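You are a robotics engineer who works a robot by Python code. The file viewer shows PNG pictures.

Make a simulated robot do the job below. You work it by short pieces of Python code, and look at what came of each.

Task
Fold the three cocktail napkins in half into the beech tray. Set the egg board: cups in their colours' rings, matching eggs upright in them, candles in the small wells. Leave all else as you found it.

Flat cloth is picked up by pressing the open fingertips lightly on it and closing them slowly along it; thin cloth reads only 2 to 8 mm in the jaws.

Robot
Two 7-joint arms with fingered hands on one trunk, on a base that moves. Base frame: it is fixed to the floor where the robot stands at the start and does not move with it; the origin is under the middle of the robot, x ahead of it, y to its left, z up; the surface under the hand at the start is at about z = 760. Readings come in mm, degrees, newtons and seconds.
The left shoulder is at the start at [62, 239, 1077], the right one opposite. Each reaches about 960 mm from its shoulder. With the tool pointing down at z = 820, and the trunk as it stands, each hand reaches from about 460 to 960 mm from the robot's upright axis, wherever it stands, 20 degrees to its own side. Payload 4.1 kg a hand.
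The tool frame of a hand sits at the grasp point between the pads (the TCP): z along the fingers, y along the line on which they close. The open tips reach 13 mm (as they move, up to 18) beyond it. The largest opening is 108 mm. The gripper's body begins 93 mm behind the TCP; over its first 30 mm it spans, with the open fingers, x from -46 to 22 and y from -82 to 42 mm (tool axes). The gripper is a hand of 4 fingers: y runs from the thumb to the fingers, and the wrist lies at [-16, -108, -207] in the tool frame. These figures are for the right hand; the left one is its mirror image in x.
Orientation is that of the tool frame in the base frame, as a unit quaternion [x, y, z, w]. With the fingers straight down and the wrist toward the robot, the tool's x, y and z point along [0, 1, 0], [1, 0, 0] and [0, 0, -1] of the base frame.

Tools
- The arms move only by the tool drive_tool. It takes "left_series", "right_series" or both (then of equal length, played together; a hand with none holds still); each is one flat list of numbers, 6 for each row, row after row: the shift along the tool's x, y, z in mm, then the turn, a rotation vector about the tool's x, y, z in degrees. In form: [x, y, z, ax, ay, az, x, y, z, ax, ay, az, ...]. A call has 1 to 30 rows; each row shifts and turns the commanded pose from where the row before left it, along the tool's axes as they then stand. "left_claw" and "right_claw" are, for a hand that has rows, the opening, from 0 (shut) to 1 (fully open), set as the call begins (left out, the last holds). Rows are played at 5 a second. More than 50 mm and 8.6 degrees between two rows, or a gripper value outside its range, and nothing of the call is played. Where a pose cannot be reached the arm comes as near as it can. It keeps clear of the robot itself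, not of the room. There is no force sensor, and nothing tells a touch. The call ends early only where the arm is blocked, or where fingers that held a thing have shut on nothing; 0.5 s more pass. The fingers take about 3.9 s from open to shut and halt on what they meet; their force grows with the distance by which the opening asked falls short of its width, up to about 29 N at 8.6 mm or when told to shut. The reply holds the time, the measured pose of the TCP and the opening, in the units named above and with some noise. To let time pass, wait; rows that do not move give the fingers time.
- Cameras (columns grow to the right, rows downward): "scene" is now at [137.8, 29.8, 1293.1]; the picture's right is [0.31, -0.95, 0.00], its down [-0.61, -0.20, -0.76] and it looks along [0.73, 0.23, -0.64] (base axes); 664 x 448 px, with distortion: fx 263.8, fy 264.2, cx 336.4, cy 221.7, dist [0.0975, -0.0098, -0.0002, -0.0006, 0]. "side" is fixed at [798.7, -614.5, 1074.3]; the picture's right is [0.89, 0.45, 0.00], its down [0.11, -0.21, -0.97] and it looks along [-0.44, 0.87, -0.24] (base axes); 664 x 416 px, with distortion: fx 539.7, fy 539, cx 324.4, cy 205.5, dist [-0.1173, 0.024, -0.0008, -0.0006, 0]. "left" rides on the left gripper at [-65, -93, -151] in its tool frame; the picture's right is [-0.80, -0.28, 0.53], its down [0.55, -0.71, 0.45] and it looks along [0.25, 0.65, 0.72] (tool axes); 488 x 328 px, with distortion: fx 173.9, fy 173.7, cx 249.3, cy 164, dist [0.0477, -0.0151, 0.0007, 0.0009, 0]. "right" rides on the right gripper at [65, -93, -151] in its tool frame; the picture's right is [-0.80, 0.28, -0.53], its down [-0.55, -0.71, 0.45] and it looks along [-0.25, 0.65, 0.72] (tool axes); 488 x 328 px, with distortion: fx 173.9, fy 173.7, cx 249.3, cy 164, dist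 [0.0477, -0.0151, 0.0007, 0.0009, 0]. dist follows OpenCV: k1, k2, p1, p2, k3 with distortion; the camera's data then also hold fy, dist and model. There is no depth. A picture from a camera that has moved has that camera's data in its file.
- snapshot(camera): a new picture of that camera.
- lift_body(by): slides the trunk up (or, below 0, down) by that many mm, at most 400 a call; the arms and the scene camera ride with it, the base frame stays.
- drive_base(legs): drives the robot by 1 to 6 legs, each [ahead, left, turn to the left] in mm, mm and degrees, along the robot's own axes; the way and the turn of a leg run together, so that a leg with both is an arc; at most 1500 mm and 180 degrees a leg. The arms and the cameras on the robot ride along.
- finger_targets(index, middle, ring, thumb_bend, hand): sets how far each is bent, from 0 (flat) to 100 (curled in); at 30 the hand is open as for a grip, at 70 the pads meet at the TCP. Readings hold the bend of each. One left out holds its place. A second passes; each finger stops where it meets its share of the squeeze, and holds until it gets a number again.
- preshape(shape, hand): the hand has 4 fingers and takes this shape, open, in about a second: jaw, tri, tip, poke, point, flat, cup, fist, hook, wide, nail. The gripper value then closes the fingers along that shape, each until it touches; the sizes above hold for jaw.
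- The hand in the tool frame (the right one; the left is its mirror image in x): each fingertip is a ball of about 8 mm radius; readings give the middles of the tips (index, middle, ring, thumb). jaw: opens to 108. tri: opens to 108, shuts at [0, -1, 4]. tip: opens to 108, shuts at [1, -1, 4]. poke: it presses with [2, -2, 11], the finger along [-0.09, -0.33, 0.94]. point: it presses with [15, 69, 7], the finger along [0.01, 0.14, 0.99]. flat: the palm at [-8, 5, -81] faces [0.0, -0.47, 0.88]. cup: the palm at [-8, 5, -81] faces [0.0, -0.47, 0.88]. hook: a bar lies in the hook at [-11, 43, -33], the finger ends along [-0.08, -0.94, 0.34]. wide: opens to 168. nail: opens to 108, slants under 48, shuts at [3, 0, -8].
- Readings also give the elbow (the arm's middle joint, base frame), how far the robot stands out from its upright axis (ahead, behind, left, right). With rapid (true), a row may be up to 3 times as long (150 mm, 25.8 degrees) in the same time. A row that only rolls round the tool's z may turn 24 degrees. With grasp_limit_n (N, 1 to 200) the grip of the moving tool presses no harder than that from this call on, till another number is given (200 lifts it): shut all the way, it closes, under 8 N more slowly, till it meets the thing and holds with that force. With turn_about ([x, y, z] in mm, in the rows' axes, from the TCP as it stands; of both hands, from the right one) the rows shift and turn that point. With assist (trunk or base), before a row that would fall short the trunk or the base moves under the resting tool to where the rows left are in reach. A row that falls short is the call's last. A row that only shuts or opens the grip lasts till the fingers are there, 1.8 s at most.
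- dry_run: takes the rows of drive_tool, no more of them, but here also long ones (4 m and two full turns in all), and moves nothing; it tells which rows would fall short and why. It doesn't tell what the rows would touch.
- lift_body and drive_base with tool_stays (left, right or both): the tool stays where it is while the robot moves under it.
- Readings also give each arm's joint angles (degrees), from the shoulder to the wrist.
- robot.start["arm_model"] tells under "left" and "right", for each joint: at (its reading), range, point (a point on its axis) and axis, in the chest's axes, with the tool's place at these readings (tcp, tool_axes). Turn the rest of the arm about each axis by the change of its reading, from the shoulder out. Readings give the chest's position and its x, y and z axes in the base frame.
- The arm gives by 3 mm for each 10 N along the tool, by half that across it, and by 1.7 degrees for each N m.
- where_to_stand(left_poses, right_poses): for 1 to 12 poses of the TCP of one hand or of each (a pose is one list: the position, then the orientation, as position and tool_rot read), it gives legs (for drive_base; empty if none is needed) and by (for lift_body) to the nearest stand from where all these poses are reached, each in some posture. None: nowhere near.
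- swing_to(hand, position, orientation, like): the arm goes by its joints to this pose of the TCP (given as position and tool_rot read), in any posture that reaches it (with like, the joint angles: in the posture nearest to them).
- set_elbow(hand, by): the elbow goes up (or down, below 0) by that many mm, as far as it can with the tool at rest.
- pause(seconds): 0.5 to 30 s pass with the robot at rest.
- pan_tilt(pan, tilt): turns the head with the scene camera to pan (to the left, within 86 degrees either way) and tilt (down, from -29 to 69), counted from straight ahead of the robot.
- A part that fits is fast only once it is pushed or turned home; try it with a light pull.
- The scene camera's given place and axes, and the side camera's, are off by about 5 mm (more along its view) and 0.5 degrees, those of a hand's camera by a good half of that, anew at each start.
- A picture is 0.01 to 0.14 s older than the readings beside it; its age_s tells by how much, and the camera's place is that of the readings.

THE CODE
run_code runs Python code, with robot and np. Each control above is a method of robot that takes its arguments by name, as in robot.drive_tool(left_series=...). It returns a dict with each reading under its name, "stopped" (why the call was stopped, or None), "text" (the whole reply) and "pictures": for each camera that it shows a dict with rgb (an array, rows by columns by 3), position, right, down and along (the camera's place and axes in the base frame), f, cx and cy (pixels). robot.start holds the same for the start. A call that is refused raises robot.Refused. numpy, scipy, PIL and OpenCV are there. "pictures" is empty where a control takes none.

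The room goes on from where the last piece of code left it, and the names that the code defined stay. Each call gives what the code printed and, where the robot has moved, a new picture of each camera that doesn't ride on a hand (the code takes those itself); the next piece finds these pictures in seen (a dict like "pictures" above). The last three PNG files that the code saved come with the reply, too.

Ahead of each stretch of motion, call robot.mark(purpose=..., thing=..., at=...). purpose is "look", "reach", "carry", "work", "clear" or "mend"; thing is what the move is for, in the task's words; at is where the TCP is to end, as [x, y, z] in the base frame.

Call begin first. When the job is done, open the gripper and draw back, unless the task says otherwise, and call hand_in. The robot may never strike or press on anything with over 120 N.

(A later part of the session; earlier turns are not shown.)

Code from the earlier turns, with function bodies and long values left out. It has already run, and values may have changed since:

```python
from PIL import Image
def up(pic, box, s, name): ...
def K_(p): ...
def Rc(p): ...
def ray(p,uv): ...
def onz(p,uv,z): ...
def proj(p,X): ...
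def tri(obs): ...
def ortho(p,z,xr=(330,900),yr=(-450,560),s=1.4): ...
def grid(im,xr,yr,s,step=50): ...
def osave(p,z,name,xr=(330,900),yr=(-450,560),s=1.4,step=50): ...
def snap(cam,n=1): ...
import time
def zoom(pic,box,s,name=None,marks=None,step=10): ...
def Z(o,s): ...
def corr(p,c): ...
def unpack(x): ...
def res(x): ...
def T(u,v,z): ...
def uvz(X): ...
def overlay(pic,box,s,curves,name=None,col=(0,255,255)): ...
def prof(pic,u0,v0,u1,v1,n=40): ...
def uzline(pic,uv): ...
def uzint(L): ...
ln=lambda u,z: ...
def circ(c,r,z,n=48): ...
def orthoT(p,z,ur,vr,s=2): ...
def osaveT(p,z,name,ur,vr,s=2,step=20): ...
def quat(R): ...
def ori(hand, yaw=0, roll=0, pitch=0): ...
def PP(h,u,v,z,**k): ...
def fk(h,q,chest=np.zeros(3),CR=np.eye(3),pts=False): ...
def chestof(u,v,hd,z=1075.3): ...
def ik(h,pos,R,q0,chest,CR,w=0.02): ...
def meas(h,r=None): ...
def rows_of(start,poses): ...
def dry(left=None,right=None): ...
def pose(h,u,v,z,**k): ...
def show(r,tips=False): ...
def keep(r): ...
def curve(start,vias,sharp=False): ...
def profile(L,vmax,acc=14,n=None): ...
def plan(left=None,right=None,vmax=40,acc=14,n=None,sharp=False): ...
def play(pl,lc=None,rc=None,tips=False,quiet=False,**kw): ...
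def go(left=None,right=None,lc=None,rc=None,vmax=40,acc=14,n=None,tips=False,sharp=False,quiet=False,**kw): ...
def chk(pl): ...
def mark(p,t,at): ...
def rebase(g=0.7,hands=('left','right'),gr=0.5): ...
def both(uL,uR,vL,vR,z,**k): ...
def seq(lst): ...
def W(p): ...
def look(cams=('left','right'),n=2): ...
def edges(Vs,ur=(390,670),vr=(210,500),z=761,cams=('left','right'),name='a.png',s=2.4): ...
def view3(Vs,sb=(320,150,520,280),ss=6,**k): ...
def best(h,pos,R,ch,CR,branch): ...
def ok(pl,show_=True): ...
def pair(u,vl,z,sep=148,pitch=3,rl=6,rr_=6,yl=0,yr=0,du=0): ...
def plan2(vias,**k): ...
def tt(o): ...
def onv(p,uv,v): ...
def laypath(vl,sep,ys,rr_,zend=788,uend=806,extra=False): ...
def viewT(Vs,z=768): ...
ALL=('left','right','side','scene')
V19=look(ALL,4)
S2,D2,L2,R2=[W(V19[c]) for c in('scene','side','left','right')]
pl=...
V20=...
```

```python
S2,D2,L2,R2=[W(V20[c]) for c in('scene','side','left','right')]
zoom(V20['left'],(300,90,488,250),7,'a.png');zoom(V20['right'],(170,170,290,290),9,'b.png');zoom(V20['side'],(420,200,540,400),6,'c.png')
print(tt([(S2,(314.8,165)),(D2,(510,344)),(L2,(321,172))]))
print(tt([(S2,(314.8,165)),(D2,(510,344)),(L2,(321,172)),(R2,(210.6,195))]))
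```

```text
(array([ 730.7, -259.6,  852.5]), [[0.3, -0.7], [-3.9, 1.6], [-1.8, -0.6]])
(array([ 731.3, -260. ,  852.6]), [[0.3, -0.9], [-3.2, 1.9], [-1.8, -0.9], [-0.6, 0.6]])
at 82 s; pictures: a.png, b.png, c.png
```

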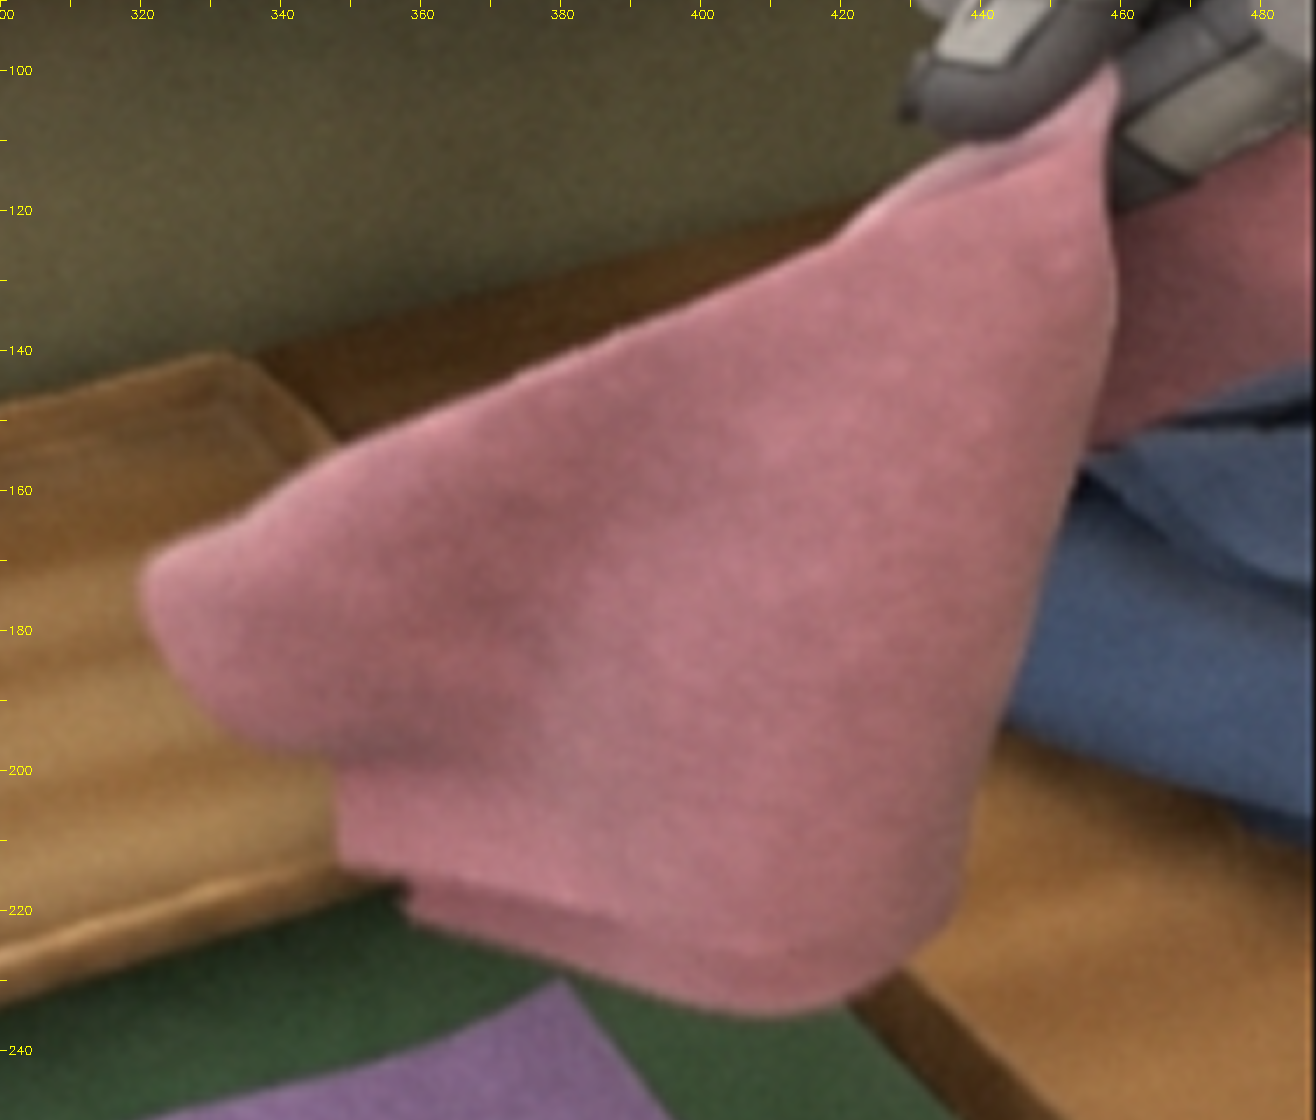

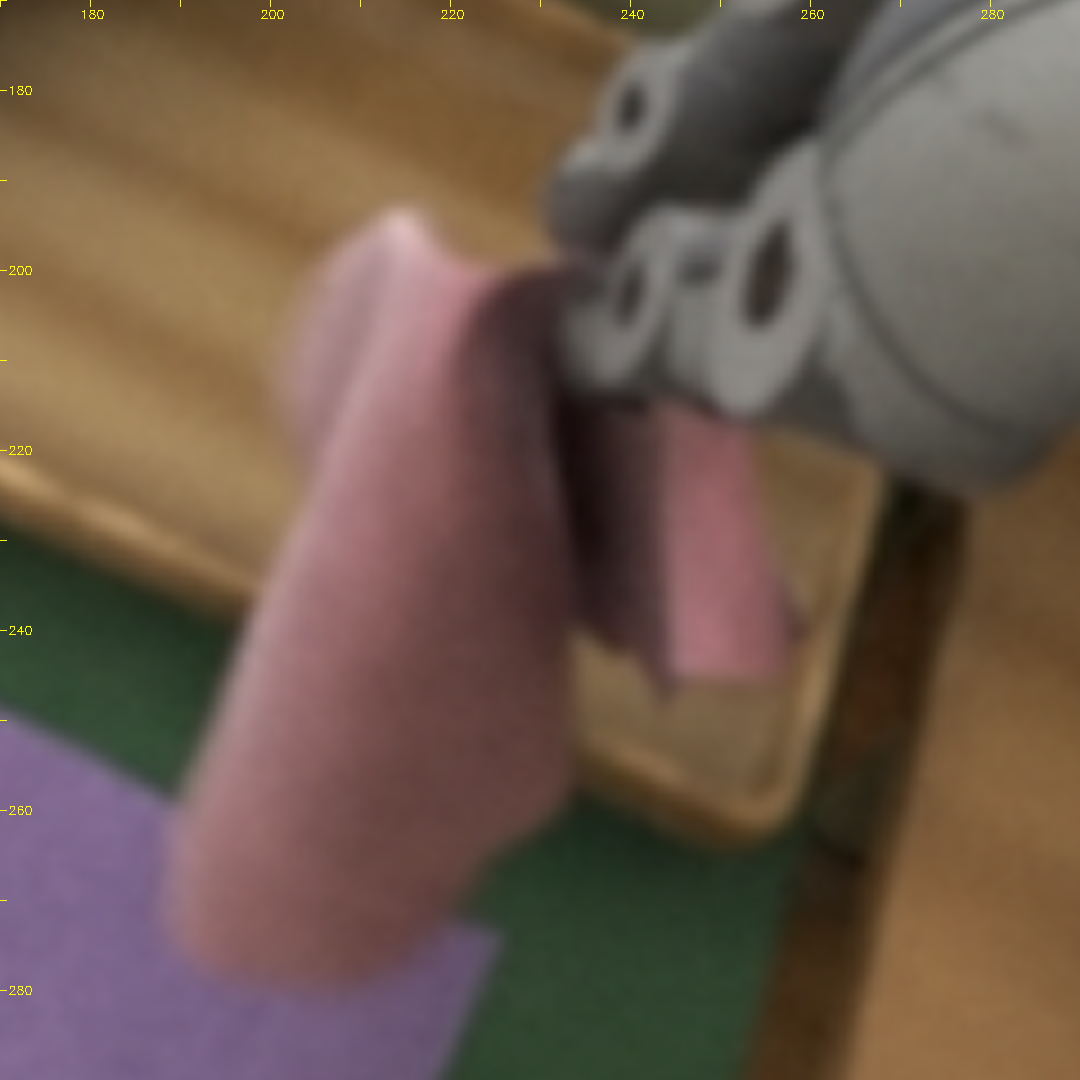

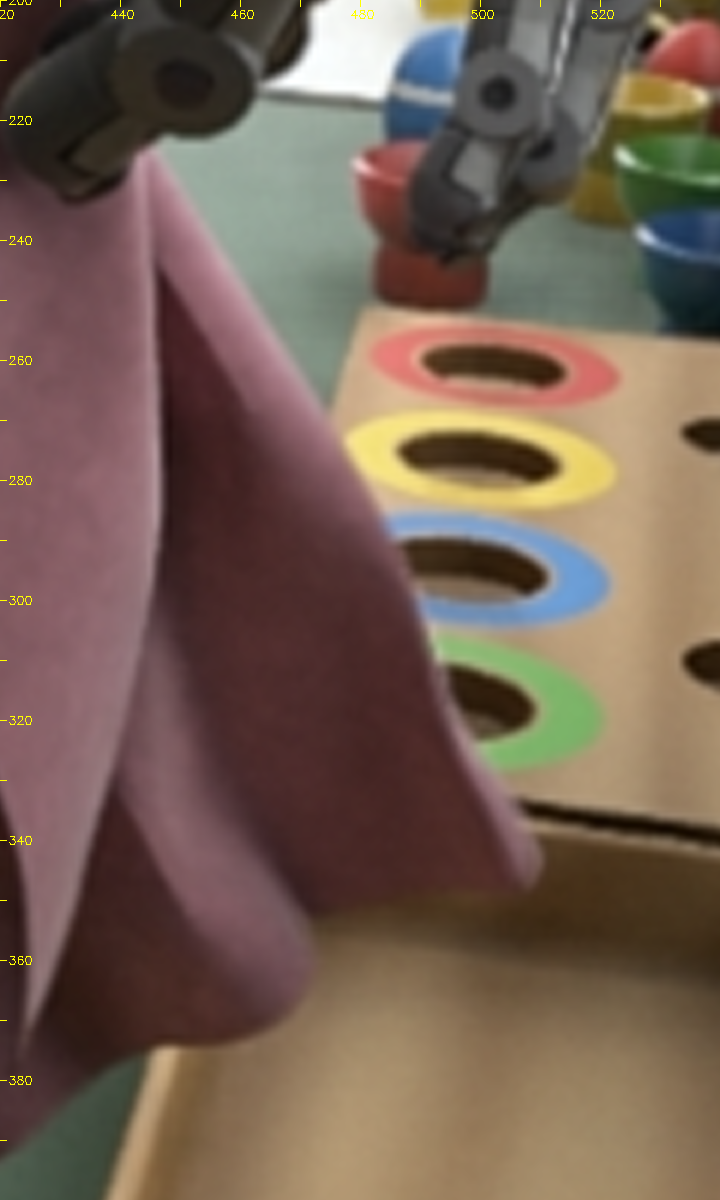

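```python
print('A',tt([(S2,(326.8,184.5)),(L2,(348.5,213.5))]))
print('B',tt([(S2,(333,190.3)),(L2,(357.5,220)),(D2,(411,395))]))
print('mid1',tt([(S2,(320.5,174.5)),(L2,(335,195.5))]))
print('mid2',tt([(S2,(328.5,177)),(L2,(348,198.5))]))
print('tip',tt([(S2,(315,165)),(L2,(320.5,172)),(R2,(213,194))]))
print('tip',tt([(D2,(509,344)),(R2,(215,194))]))
A_=tri([(S2,(326.8,184.5)),(L2,(348.5,213.5))])[0]
pts=[A_,tri([(S2,(333,190.3)),(L2,(357.5,220)),(D2,(411,395))])[0],tri([(S2,(320.5,174.5)),(L2,(335,195.5))])[0],tri([(S2,(328.5,177)),(L2,(348,198.5))])[0],T(731,-260,852)]
overlay(D2,(340,200,540,416),5,[[p] for p in pts],'a.png');overlay(R2,(170,170,290,290),8,[[p] for p in pts],'b.png');
```

```text
A (array([ 664.6, -274. ,  826.5]), [[-0.3, 0.4], [0.6, -0.8]])
B (array([ 657.2, -290.3,  807.4]), [[-0.3, -0.2], [0.3, 0.1], [-0.5, 0.6]])
mid1 (array([ 688.2, -262.6,  846.4]), [[-0.4, 0.7], [0.8, -1.3]])
mid2 (array([ 683.8, -284.9,  834.3]), [[-0.4, 0.7], [0.8, -1.3]])
tip (array([ 735.4, -262.4,  847.5]), [[0.7, -0.6], [-2.0, -1.0], [-1.0, 1.7]])
tip (array([ 733.7, -268.2,  859.3]), [[1.1, -0.5], [-0.1, 0.5]])
at 82 s; pictures: a.png, b.png
```

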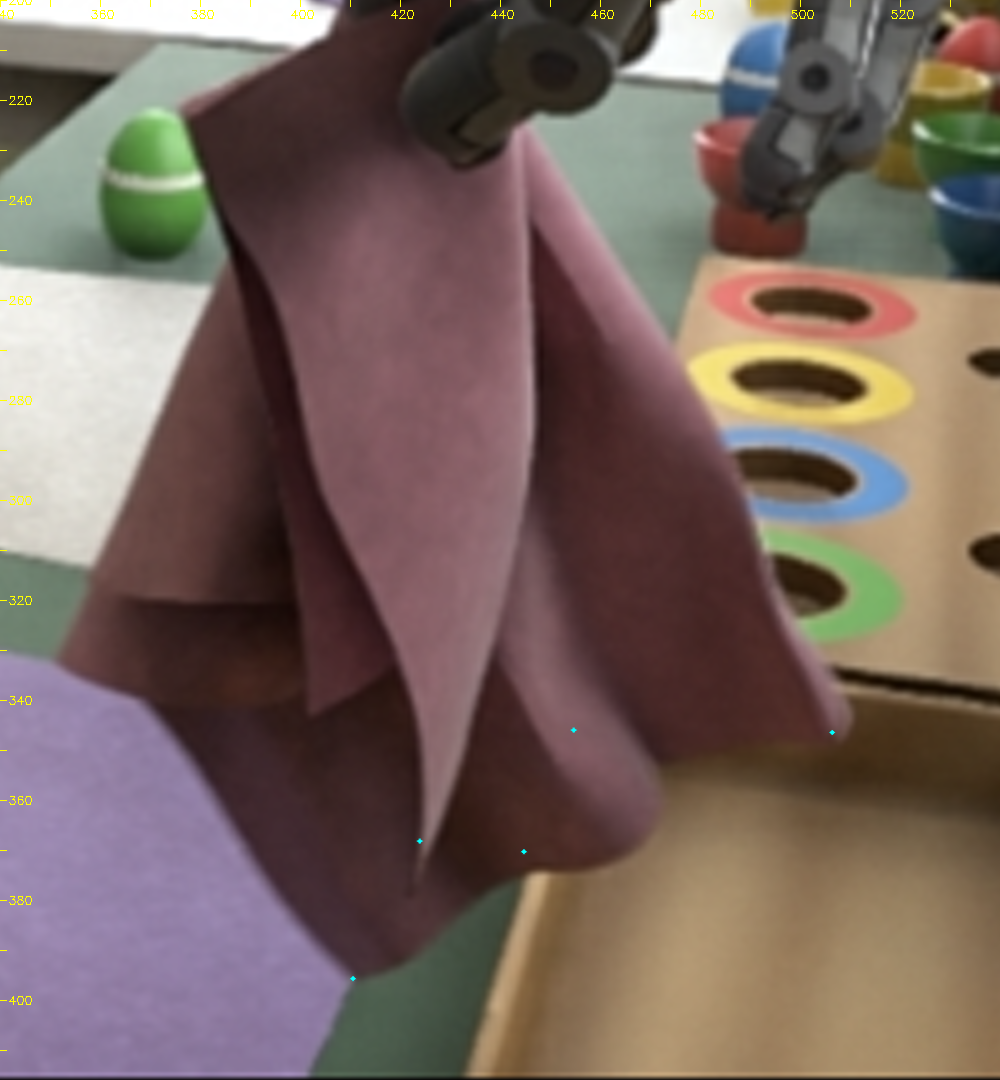

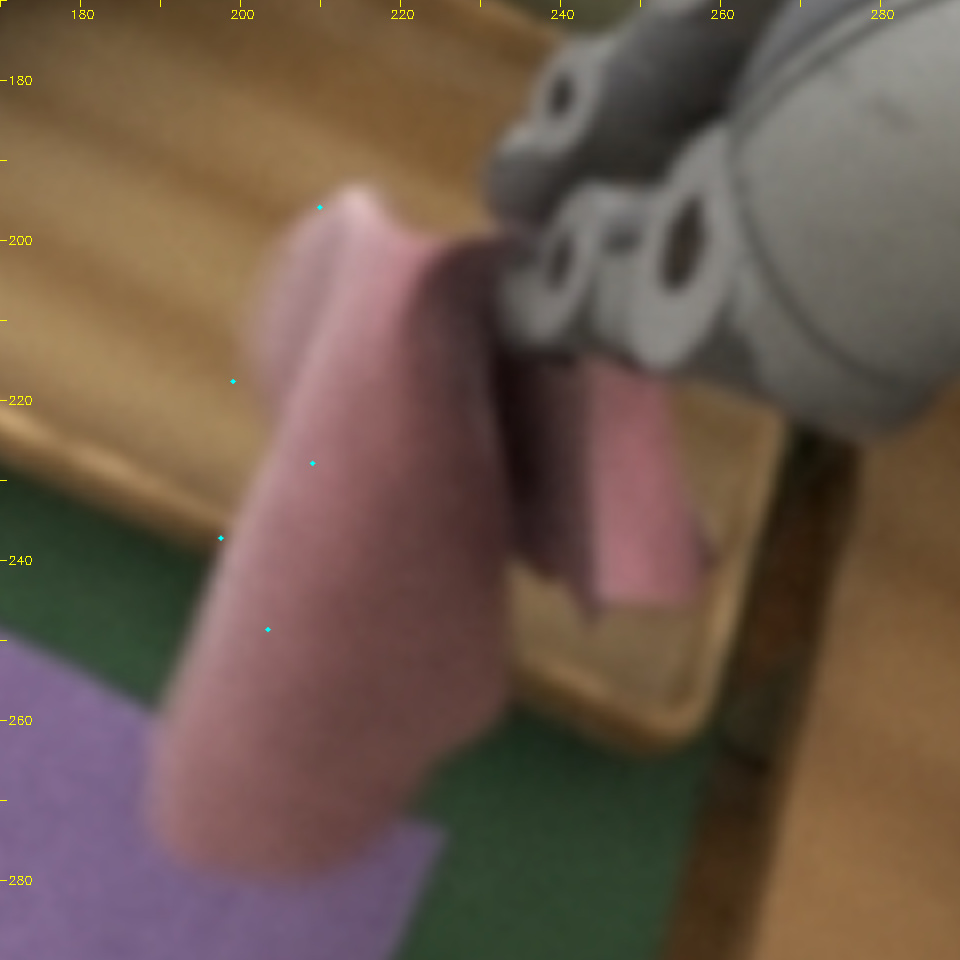

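```python
def ori2(hand,yaw,roll,pitch=0): return ori(hand,yaw=yaw,roll=roll,pitch=pitch)
for yr in (38,34,30):
    Rl=ori('left',yaw=-50,roll=50)
    tgt=T(642,-215,880)
    pl=plan([(tgt-55*Rl[:,2],Rl)],[pose('right',632,-295,1000,roll=20,yaw=yr,pitch=2)],vmax=20,acc=5)
    print(yr,len(pl['left']),uvz(pl['left'][-1][0]))
    if ok(pl):
        mark('mend','pink cocktail napkin',pl['left'][-1][0])
        r=play(pl); break
V21=look(ALL,3)
Image.fromarray(np.hstack([zoom(V21[c],(0,0,488,328),1.6,step=0) for c in('left','right')])).save('b.png');zoom(V21['side'],(260,100,624,416),3.5,'c.png');zoom(V21['scene'],(240,100,400,240),8,'a.png');
```

```text
38 19 [ 674.28 -187.92  915.35]
right hand would fall short: row 15, 16 (row 15: joint 7 at its end (1 is at the shoulder); short by 3.0 mm and 2.0 degrees; another posture of the arm reaches the last pose; with assist the robot looks for a place from which the rows are in reach)
left fingertips at the last pose, as now bent (base frame): [[710.0, -147.0, 919.0], [718.0, -139.0, 905.0], [728.0, -128.0, 894.0], [665.0, -92.0, 912.0]]
right fingertips at the last pose, as now bent (base frame): [[652.0, -219.0, 999.0], [665.0, -232.0, 991.0], [676.0, -246.0, 989.0], [650.0, -233.0, 996.0]]
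34 19 [ 674.28 -187.92  915.35]
left uvz [ 674.65 -187.95  914.8 ] err [ 0.37 -0.03 -0.55] rot [ 0.18 -0.04  0.06] w 54.4 bend [50.0, 50.0, 50.0, 49.0] elbow [ 444.  196. 1031.] q [ 61.  24. -43.  71. 104. -64.   8.]
right uvz [ 631.34 -293.9   999.5 ] err [-0.66  1.1  -0.5 ] rot [ 0.13  0.24 -1.71] w 0.0 bend [69.0, 71.0, 71.0, 70.0] elbow [ 336. -627. 1072.] q [  48.   57.  -28.   94.  -92.   69. -172.]
t 87.9 base [16.7, -113.7, 6.0] chest [25.4, -108.8, 1170.3]
at 89 s; pictures: scene, side, b.png, c.png, a.png
```

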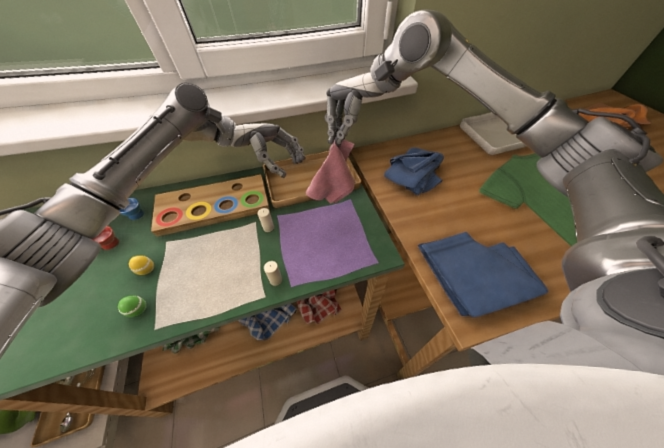

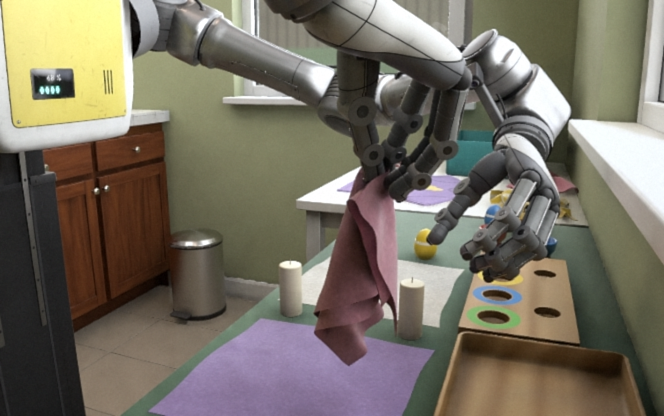

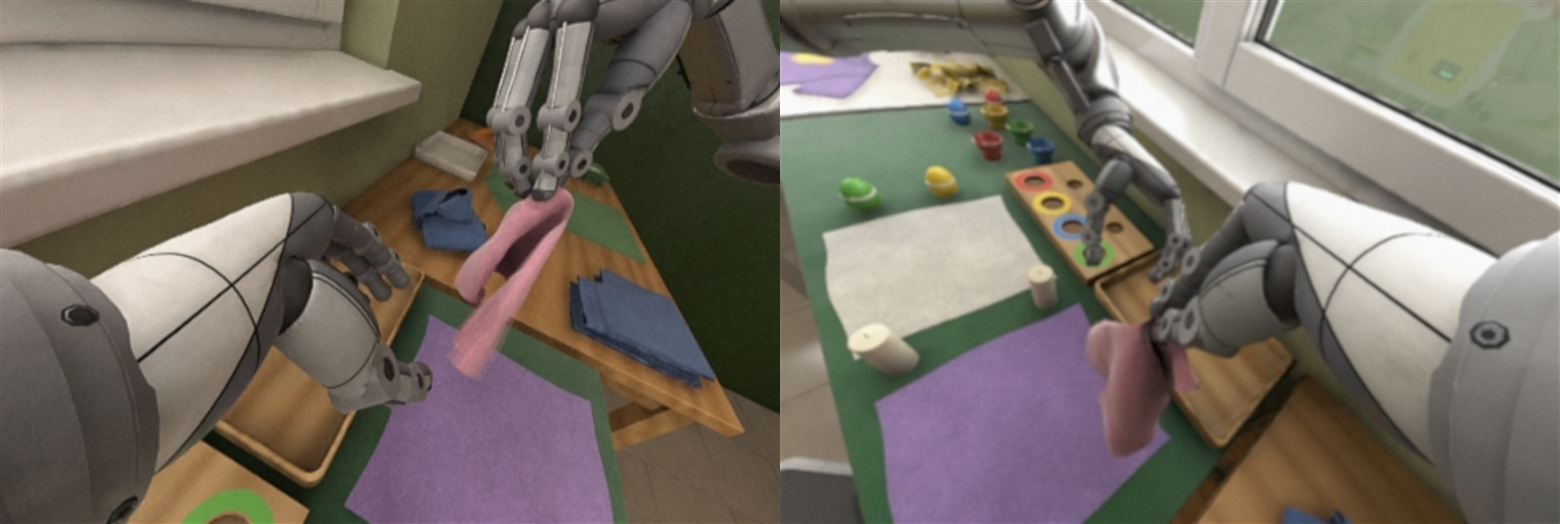

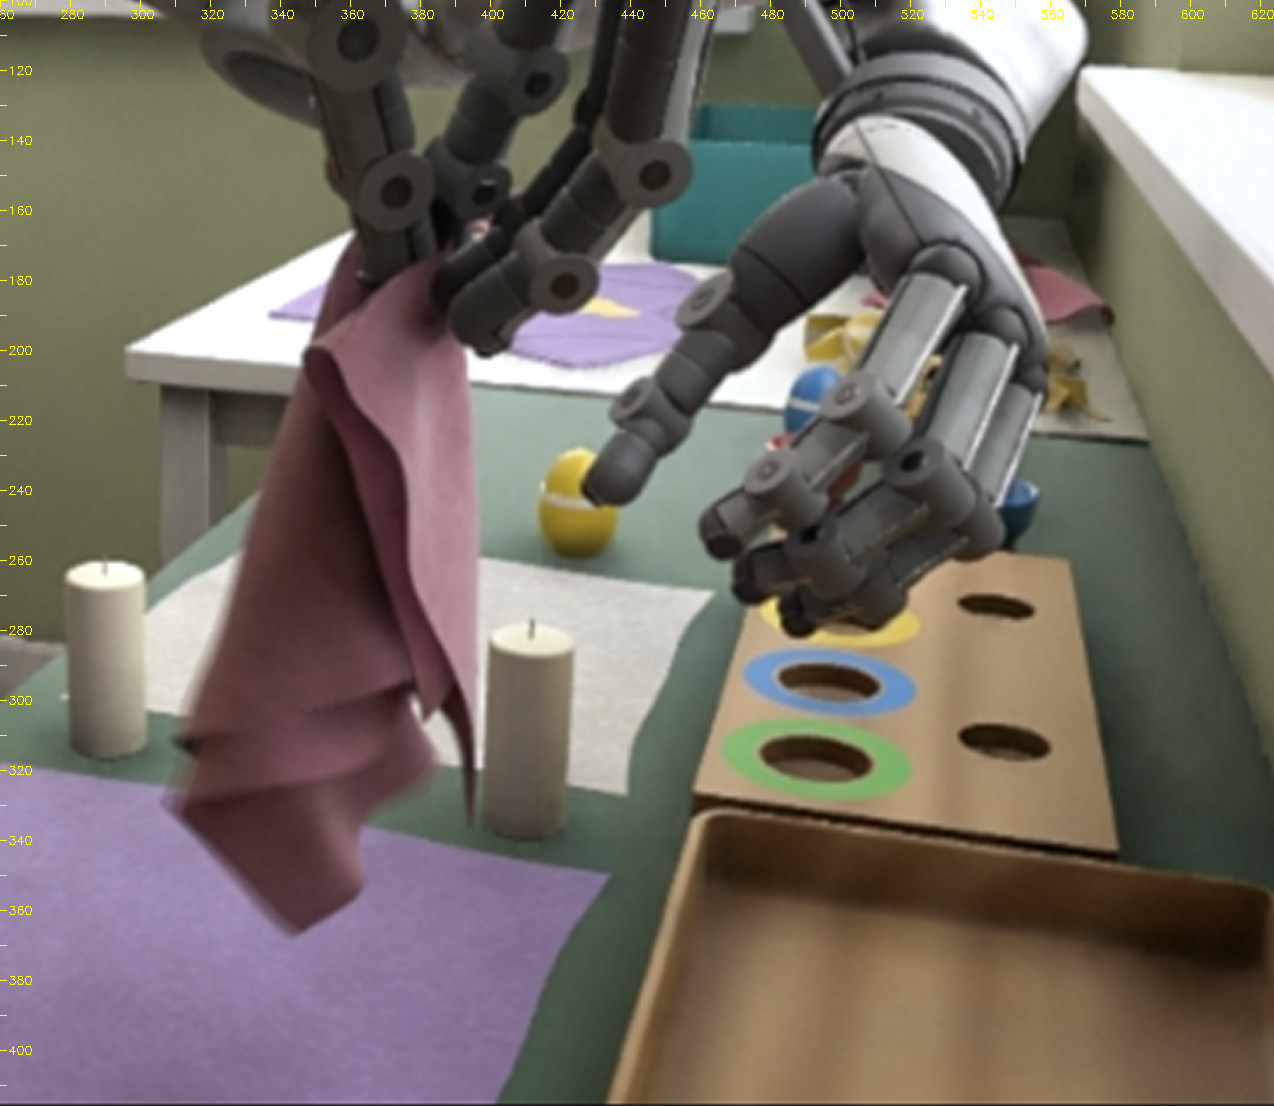

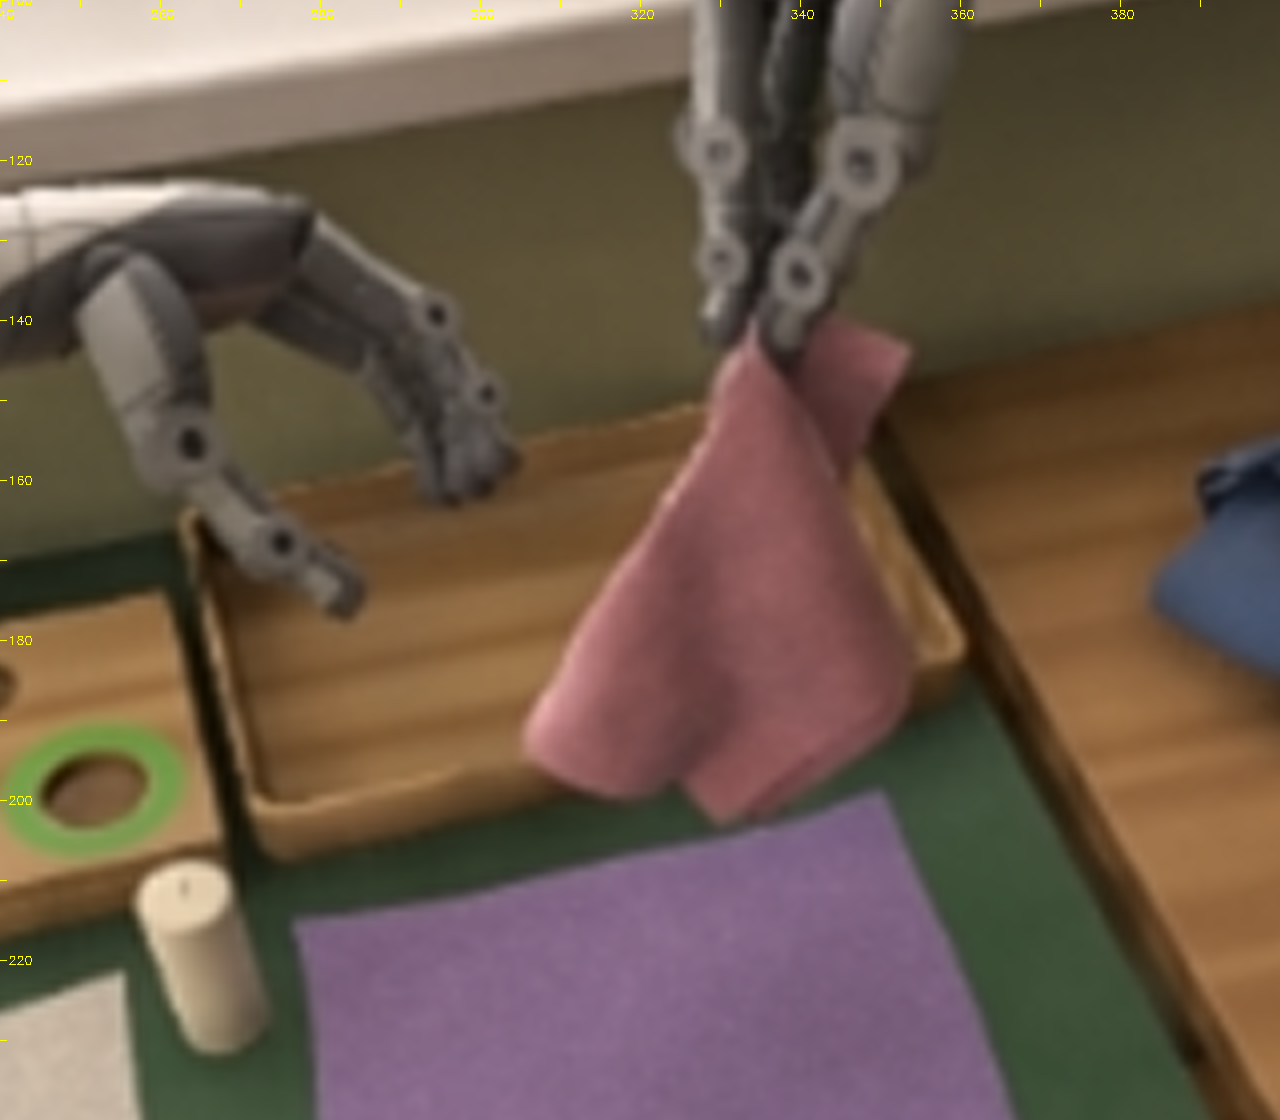

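```python
time.sleep(2)
V21=look(ALL,3)
S2,D2,L2,R2=[W(V21[c]) for c in('scene','side','left','right')]
zoom(V21['left'],(250,100,390,250),7,'a.png');zoom(V21['right'],(170,170,290,300),8,'b.png');Image.fromarray(np.hstack([zoom(V21['scene'],(290,130,370,210),10),zoom(V21['side'],(300,170,420,370),4)])).save('c.png')
```

```text
at 89 s; pictures: a.png, b.png, c.png
```

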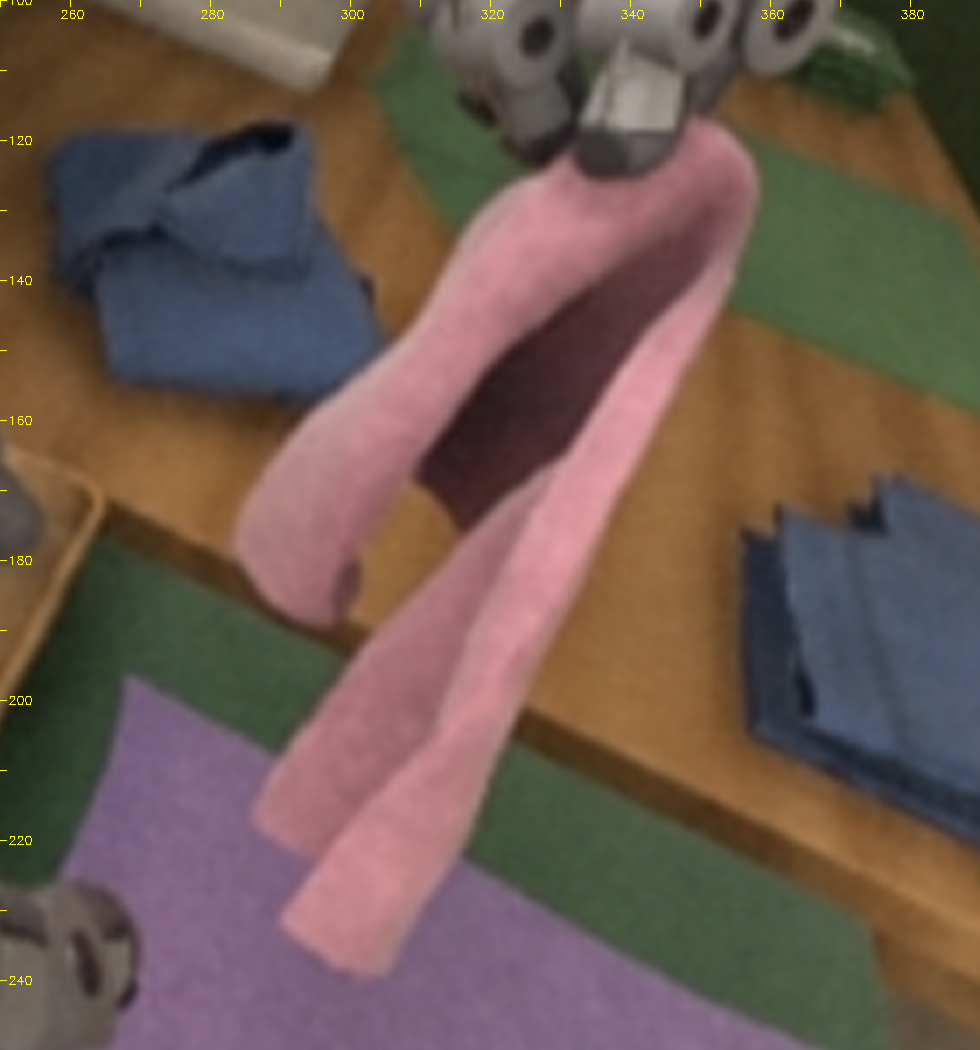

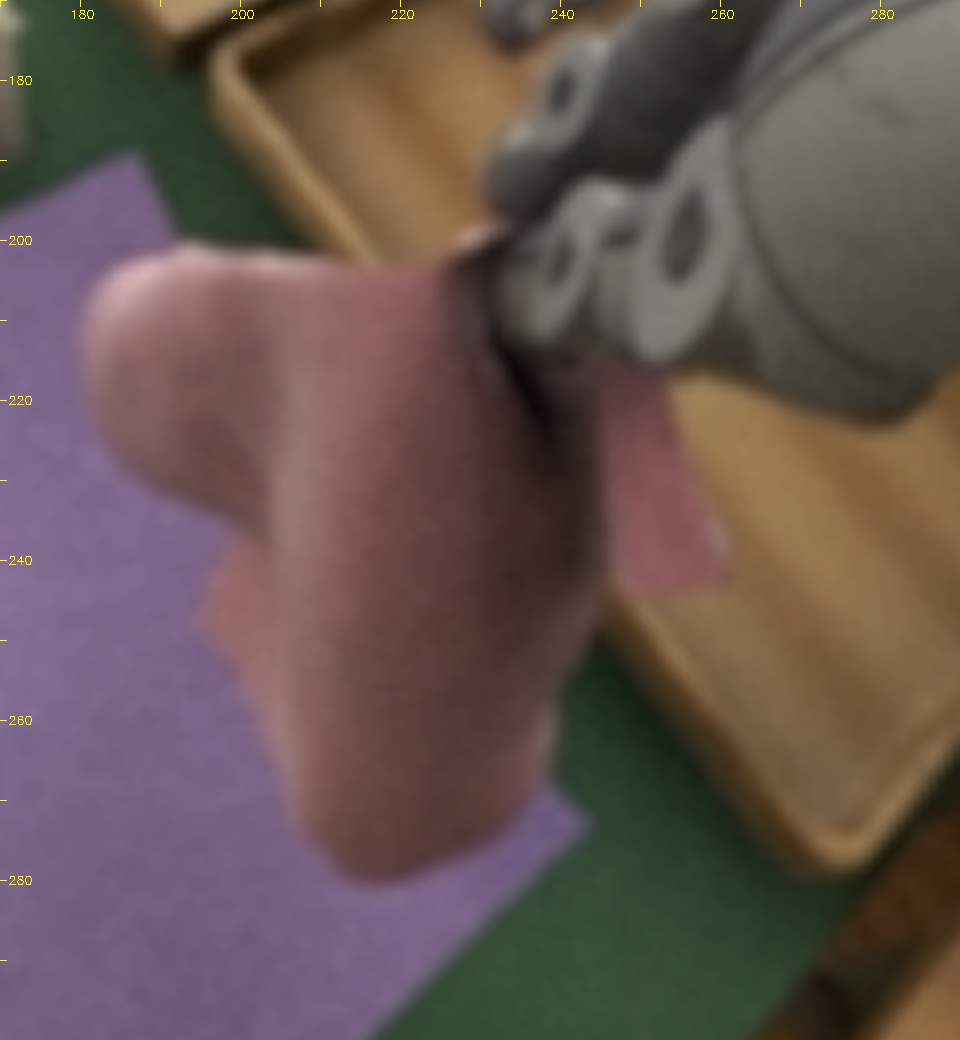

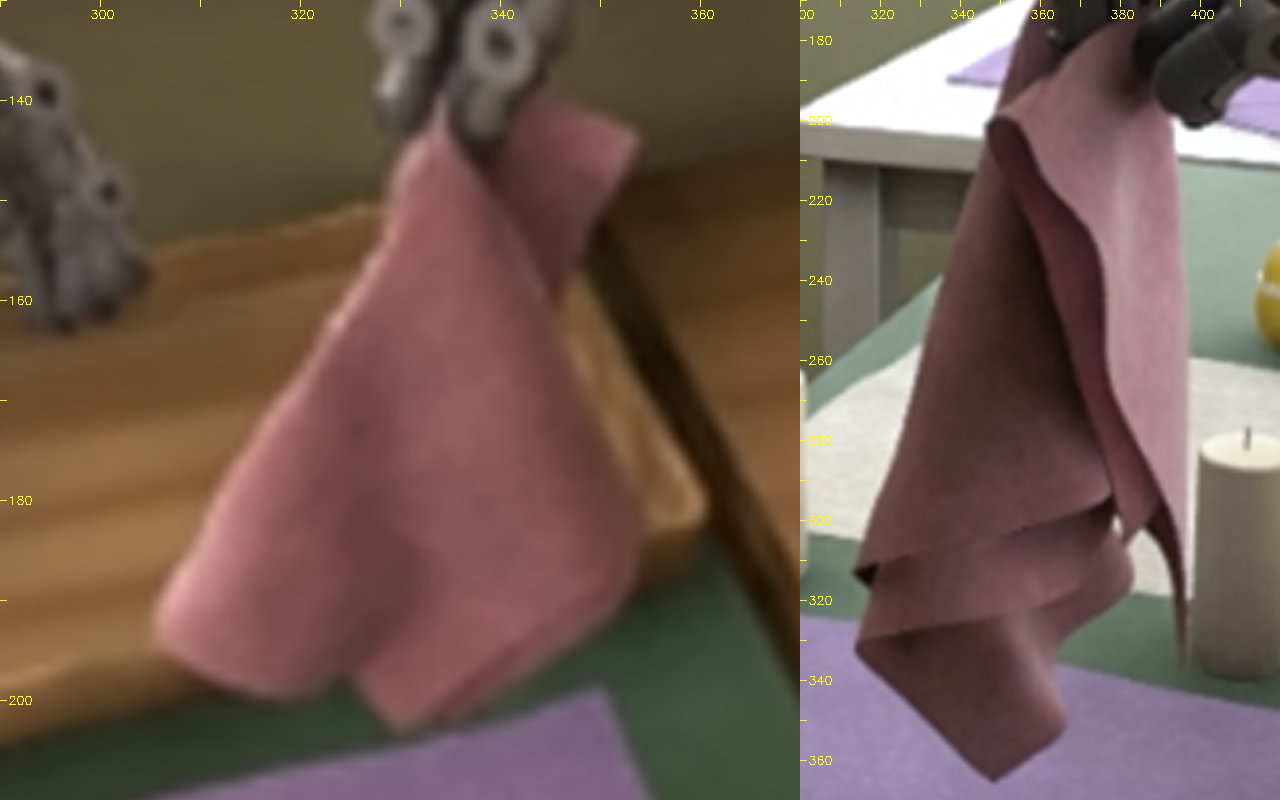

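```python
print(tt([(S2,(305.6,192)),(L2,(296,236.5))]))
print(tt([(S2,(305.6,192)),(L2,(296,236.5)),(R2,(182,208))]))
print(tt([(S2,(305.6,192)),(L2,(292,233)),(R2,(185,204))]))
print(tt([(S2,(310,197)),(L2,(303,239)),(R2,(181,218))]))
print('cornerB',tt([(S2,(331,203)),(D2,(349,365))]),tt([(S2,(331,203)),(L2,(287,218)),(D2,(349,365))]))
tip=tri([(S2,(305.6,192)),(L2,(296,236.5))])[0]; pin=meas('right')[0]+T(0,0,-4)
print(np.linalg.norm(tip-pin))
line=[pin+(tip-pin)*t for t in np.linspace(0,1,6)]
Image.fromarray(np.hstack([overlay(L2,(250,100,390,250),5,[[p] for p in line]),overlay(R2,(170,160,290,310),5,[[p] for p in line])])).save('a.png')
Image.fromarray(np.hstack([overlay(S2,(290,130,370,210),10,[[p] for p in line]),overlay(D2,(300,170,420,370),4,[[p] for p in line])])).save('b.png')
```

```text
(array([ 608.3, -202.4,  874.7]), [[-0.2, 0.3], [0.0, -0.8]])
(array([ 603.7, -204.1,  872.8]), [[0.9, 1.9], [3.1, 0.6], [3.5, -3.5]])
(array([ 608.9, -203.6,  872.7]), [[0.2, 0.6], [3.0, 2.4], [3.2, -1.4]])
(array([ 593.3, -213.1,  862.9]), [[1.3, 1.6], [1.2, -0.5], [1.7, -3.5]])
cornerB (array([ 598.3, -269.8,  816.5]), [[1.0, 1.0], [3.5, -2.2]]) (array([ 602.8, -270.3,  814. ]), [[0.7, 0.4], [3.5, 1.1], [7.9, 1.3]])
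153.28758646767685
at 89 s; pictures: a.png, b.png
```

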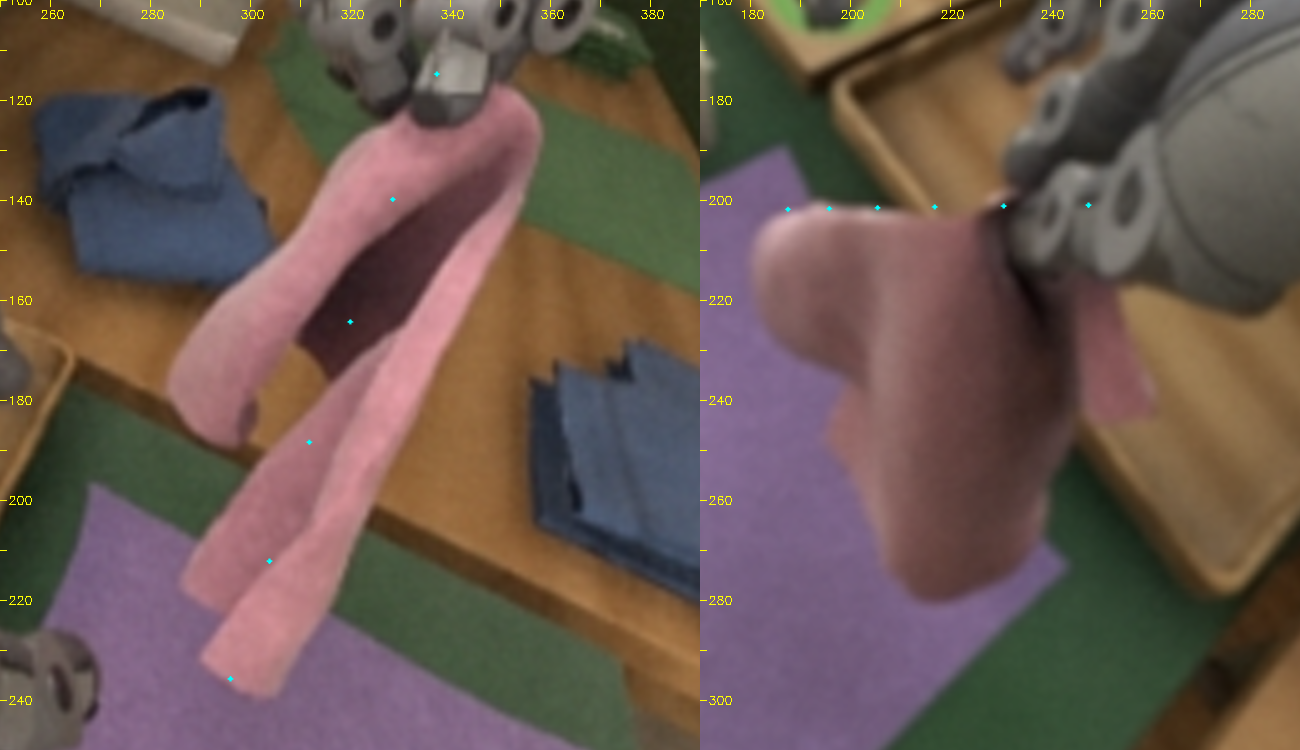

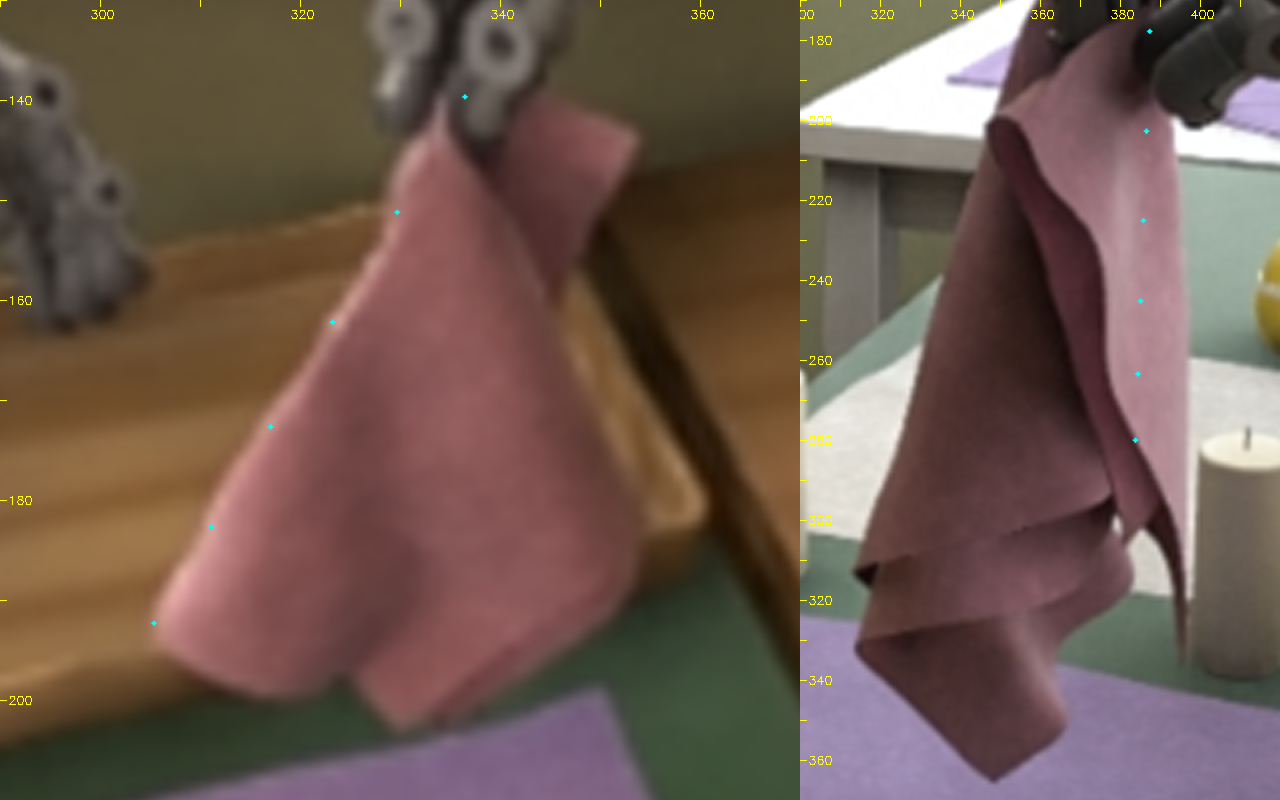

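```python
Rl=ori('left',yaw=-10,roll=52,pitch=-4)
tgt=T(605,-222.5,884.5)
pl=plan([(tgt-42*Rl[:,2]+T(8,0,0),Rl),(tgt-20*Rl[:,2],Rl),(tgt,Rl)],vmax=20,acc=5)
print(len(pl['left']))
if ok(pl):
    mark('mend','pink cocktail napkin',tgt)
    r=play(pl,lc=0.42,tips=True)
    V22=look(ALL,3)
    zoom(V22['left'],(200,100,420,290),6,'a.png');zoom(V22['right'],(140,150,290,300),7,'b.png');Image.fromarray(np.hstack([zoom(V22['scene'],(280,130,370,220),9),zoom(V22['side'],(300,170,460,372.5),4)])).save('c.png')
```

```text
17
left uvz [ 604.56 -222.41  884.2 ] err [-0.44  0.09 -0.3 ] rot [ 0.12 -0.05 -0.08] w 44.8 bend [53.0, 53.0, 53.0, 52.0] elbow [356. 246. 923.] q [ 41.  27. -53. 109.  38. -48.  81.]
   tips [[-7.5, 31.0, 4.2], [10.4, 32.1, 4.3], [27.9, 30.7, 0.0], [2.4, -30.0, 2.7]] 
   -> [[633.0, -237.3, 886.2], [636.0, -226.7, 872.0], [637.4, -212.5, 860.9], [575.1, -216.1, 881.9]]
right uvz [ 631.57 -293.63  999.7 ] err [-0.43  1.37 -0.3 ] rot [ 0.07  0.14 -1.72] w 0.0 bend [69.0, 71.0, 71.0, 70.0] elbow [ 336. -626. 1072.] q [  48.   57.  -29.   94.  -92.   69. -172.]
   tips [[9.3, 3.2, 4.3], [-10.1, 2.2, 4.6], [-26.2, 1.3, 0.7], [1.9, -9.0, 4.8]] 
   -> [[629.0, -283.2, 999.0], [637.8, -299.1, 992.0], [645.7, -313.5, 990.1], [622.2, -295.3, 995.6]]
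t 92.7 base [16.7, -113.7, 6.0] chest [24.7, -109.0, 1171.0]
at 93 s; pictures: scene, side, a.png, b.png, c.png
```

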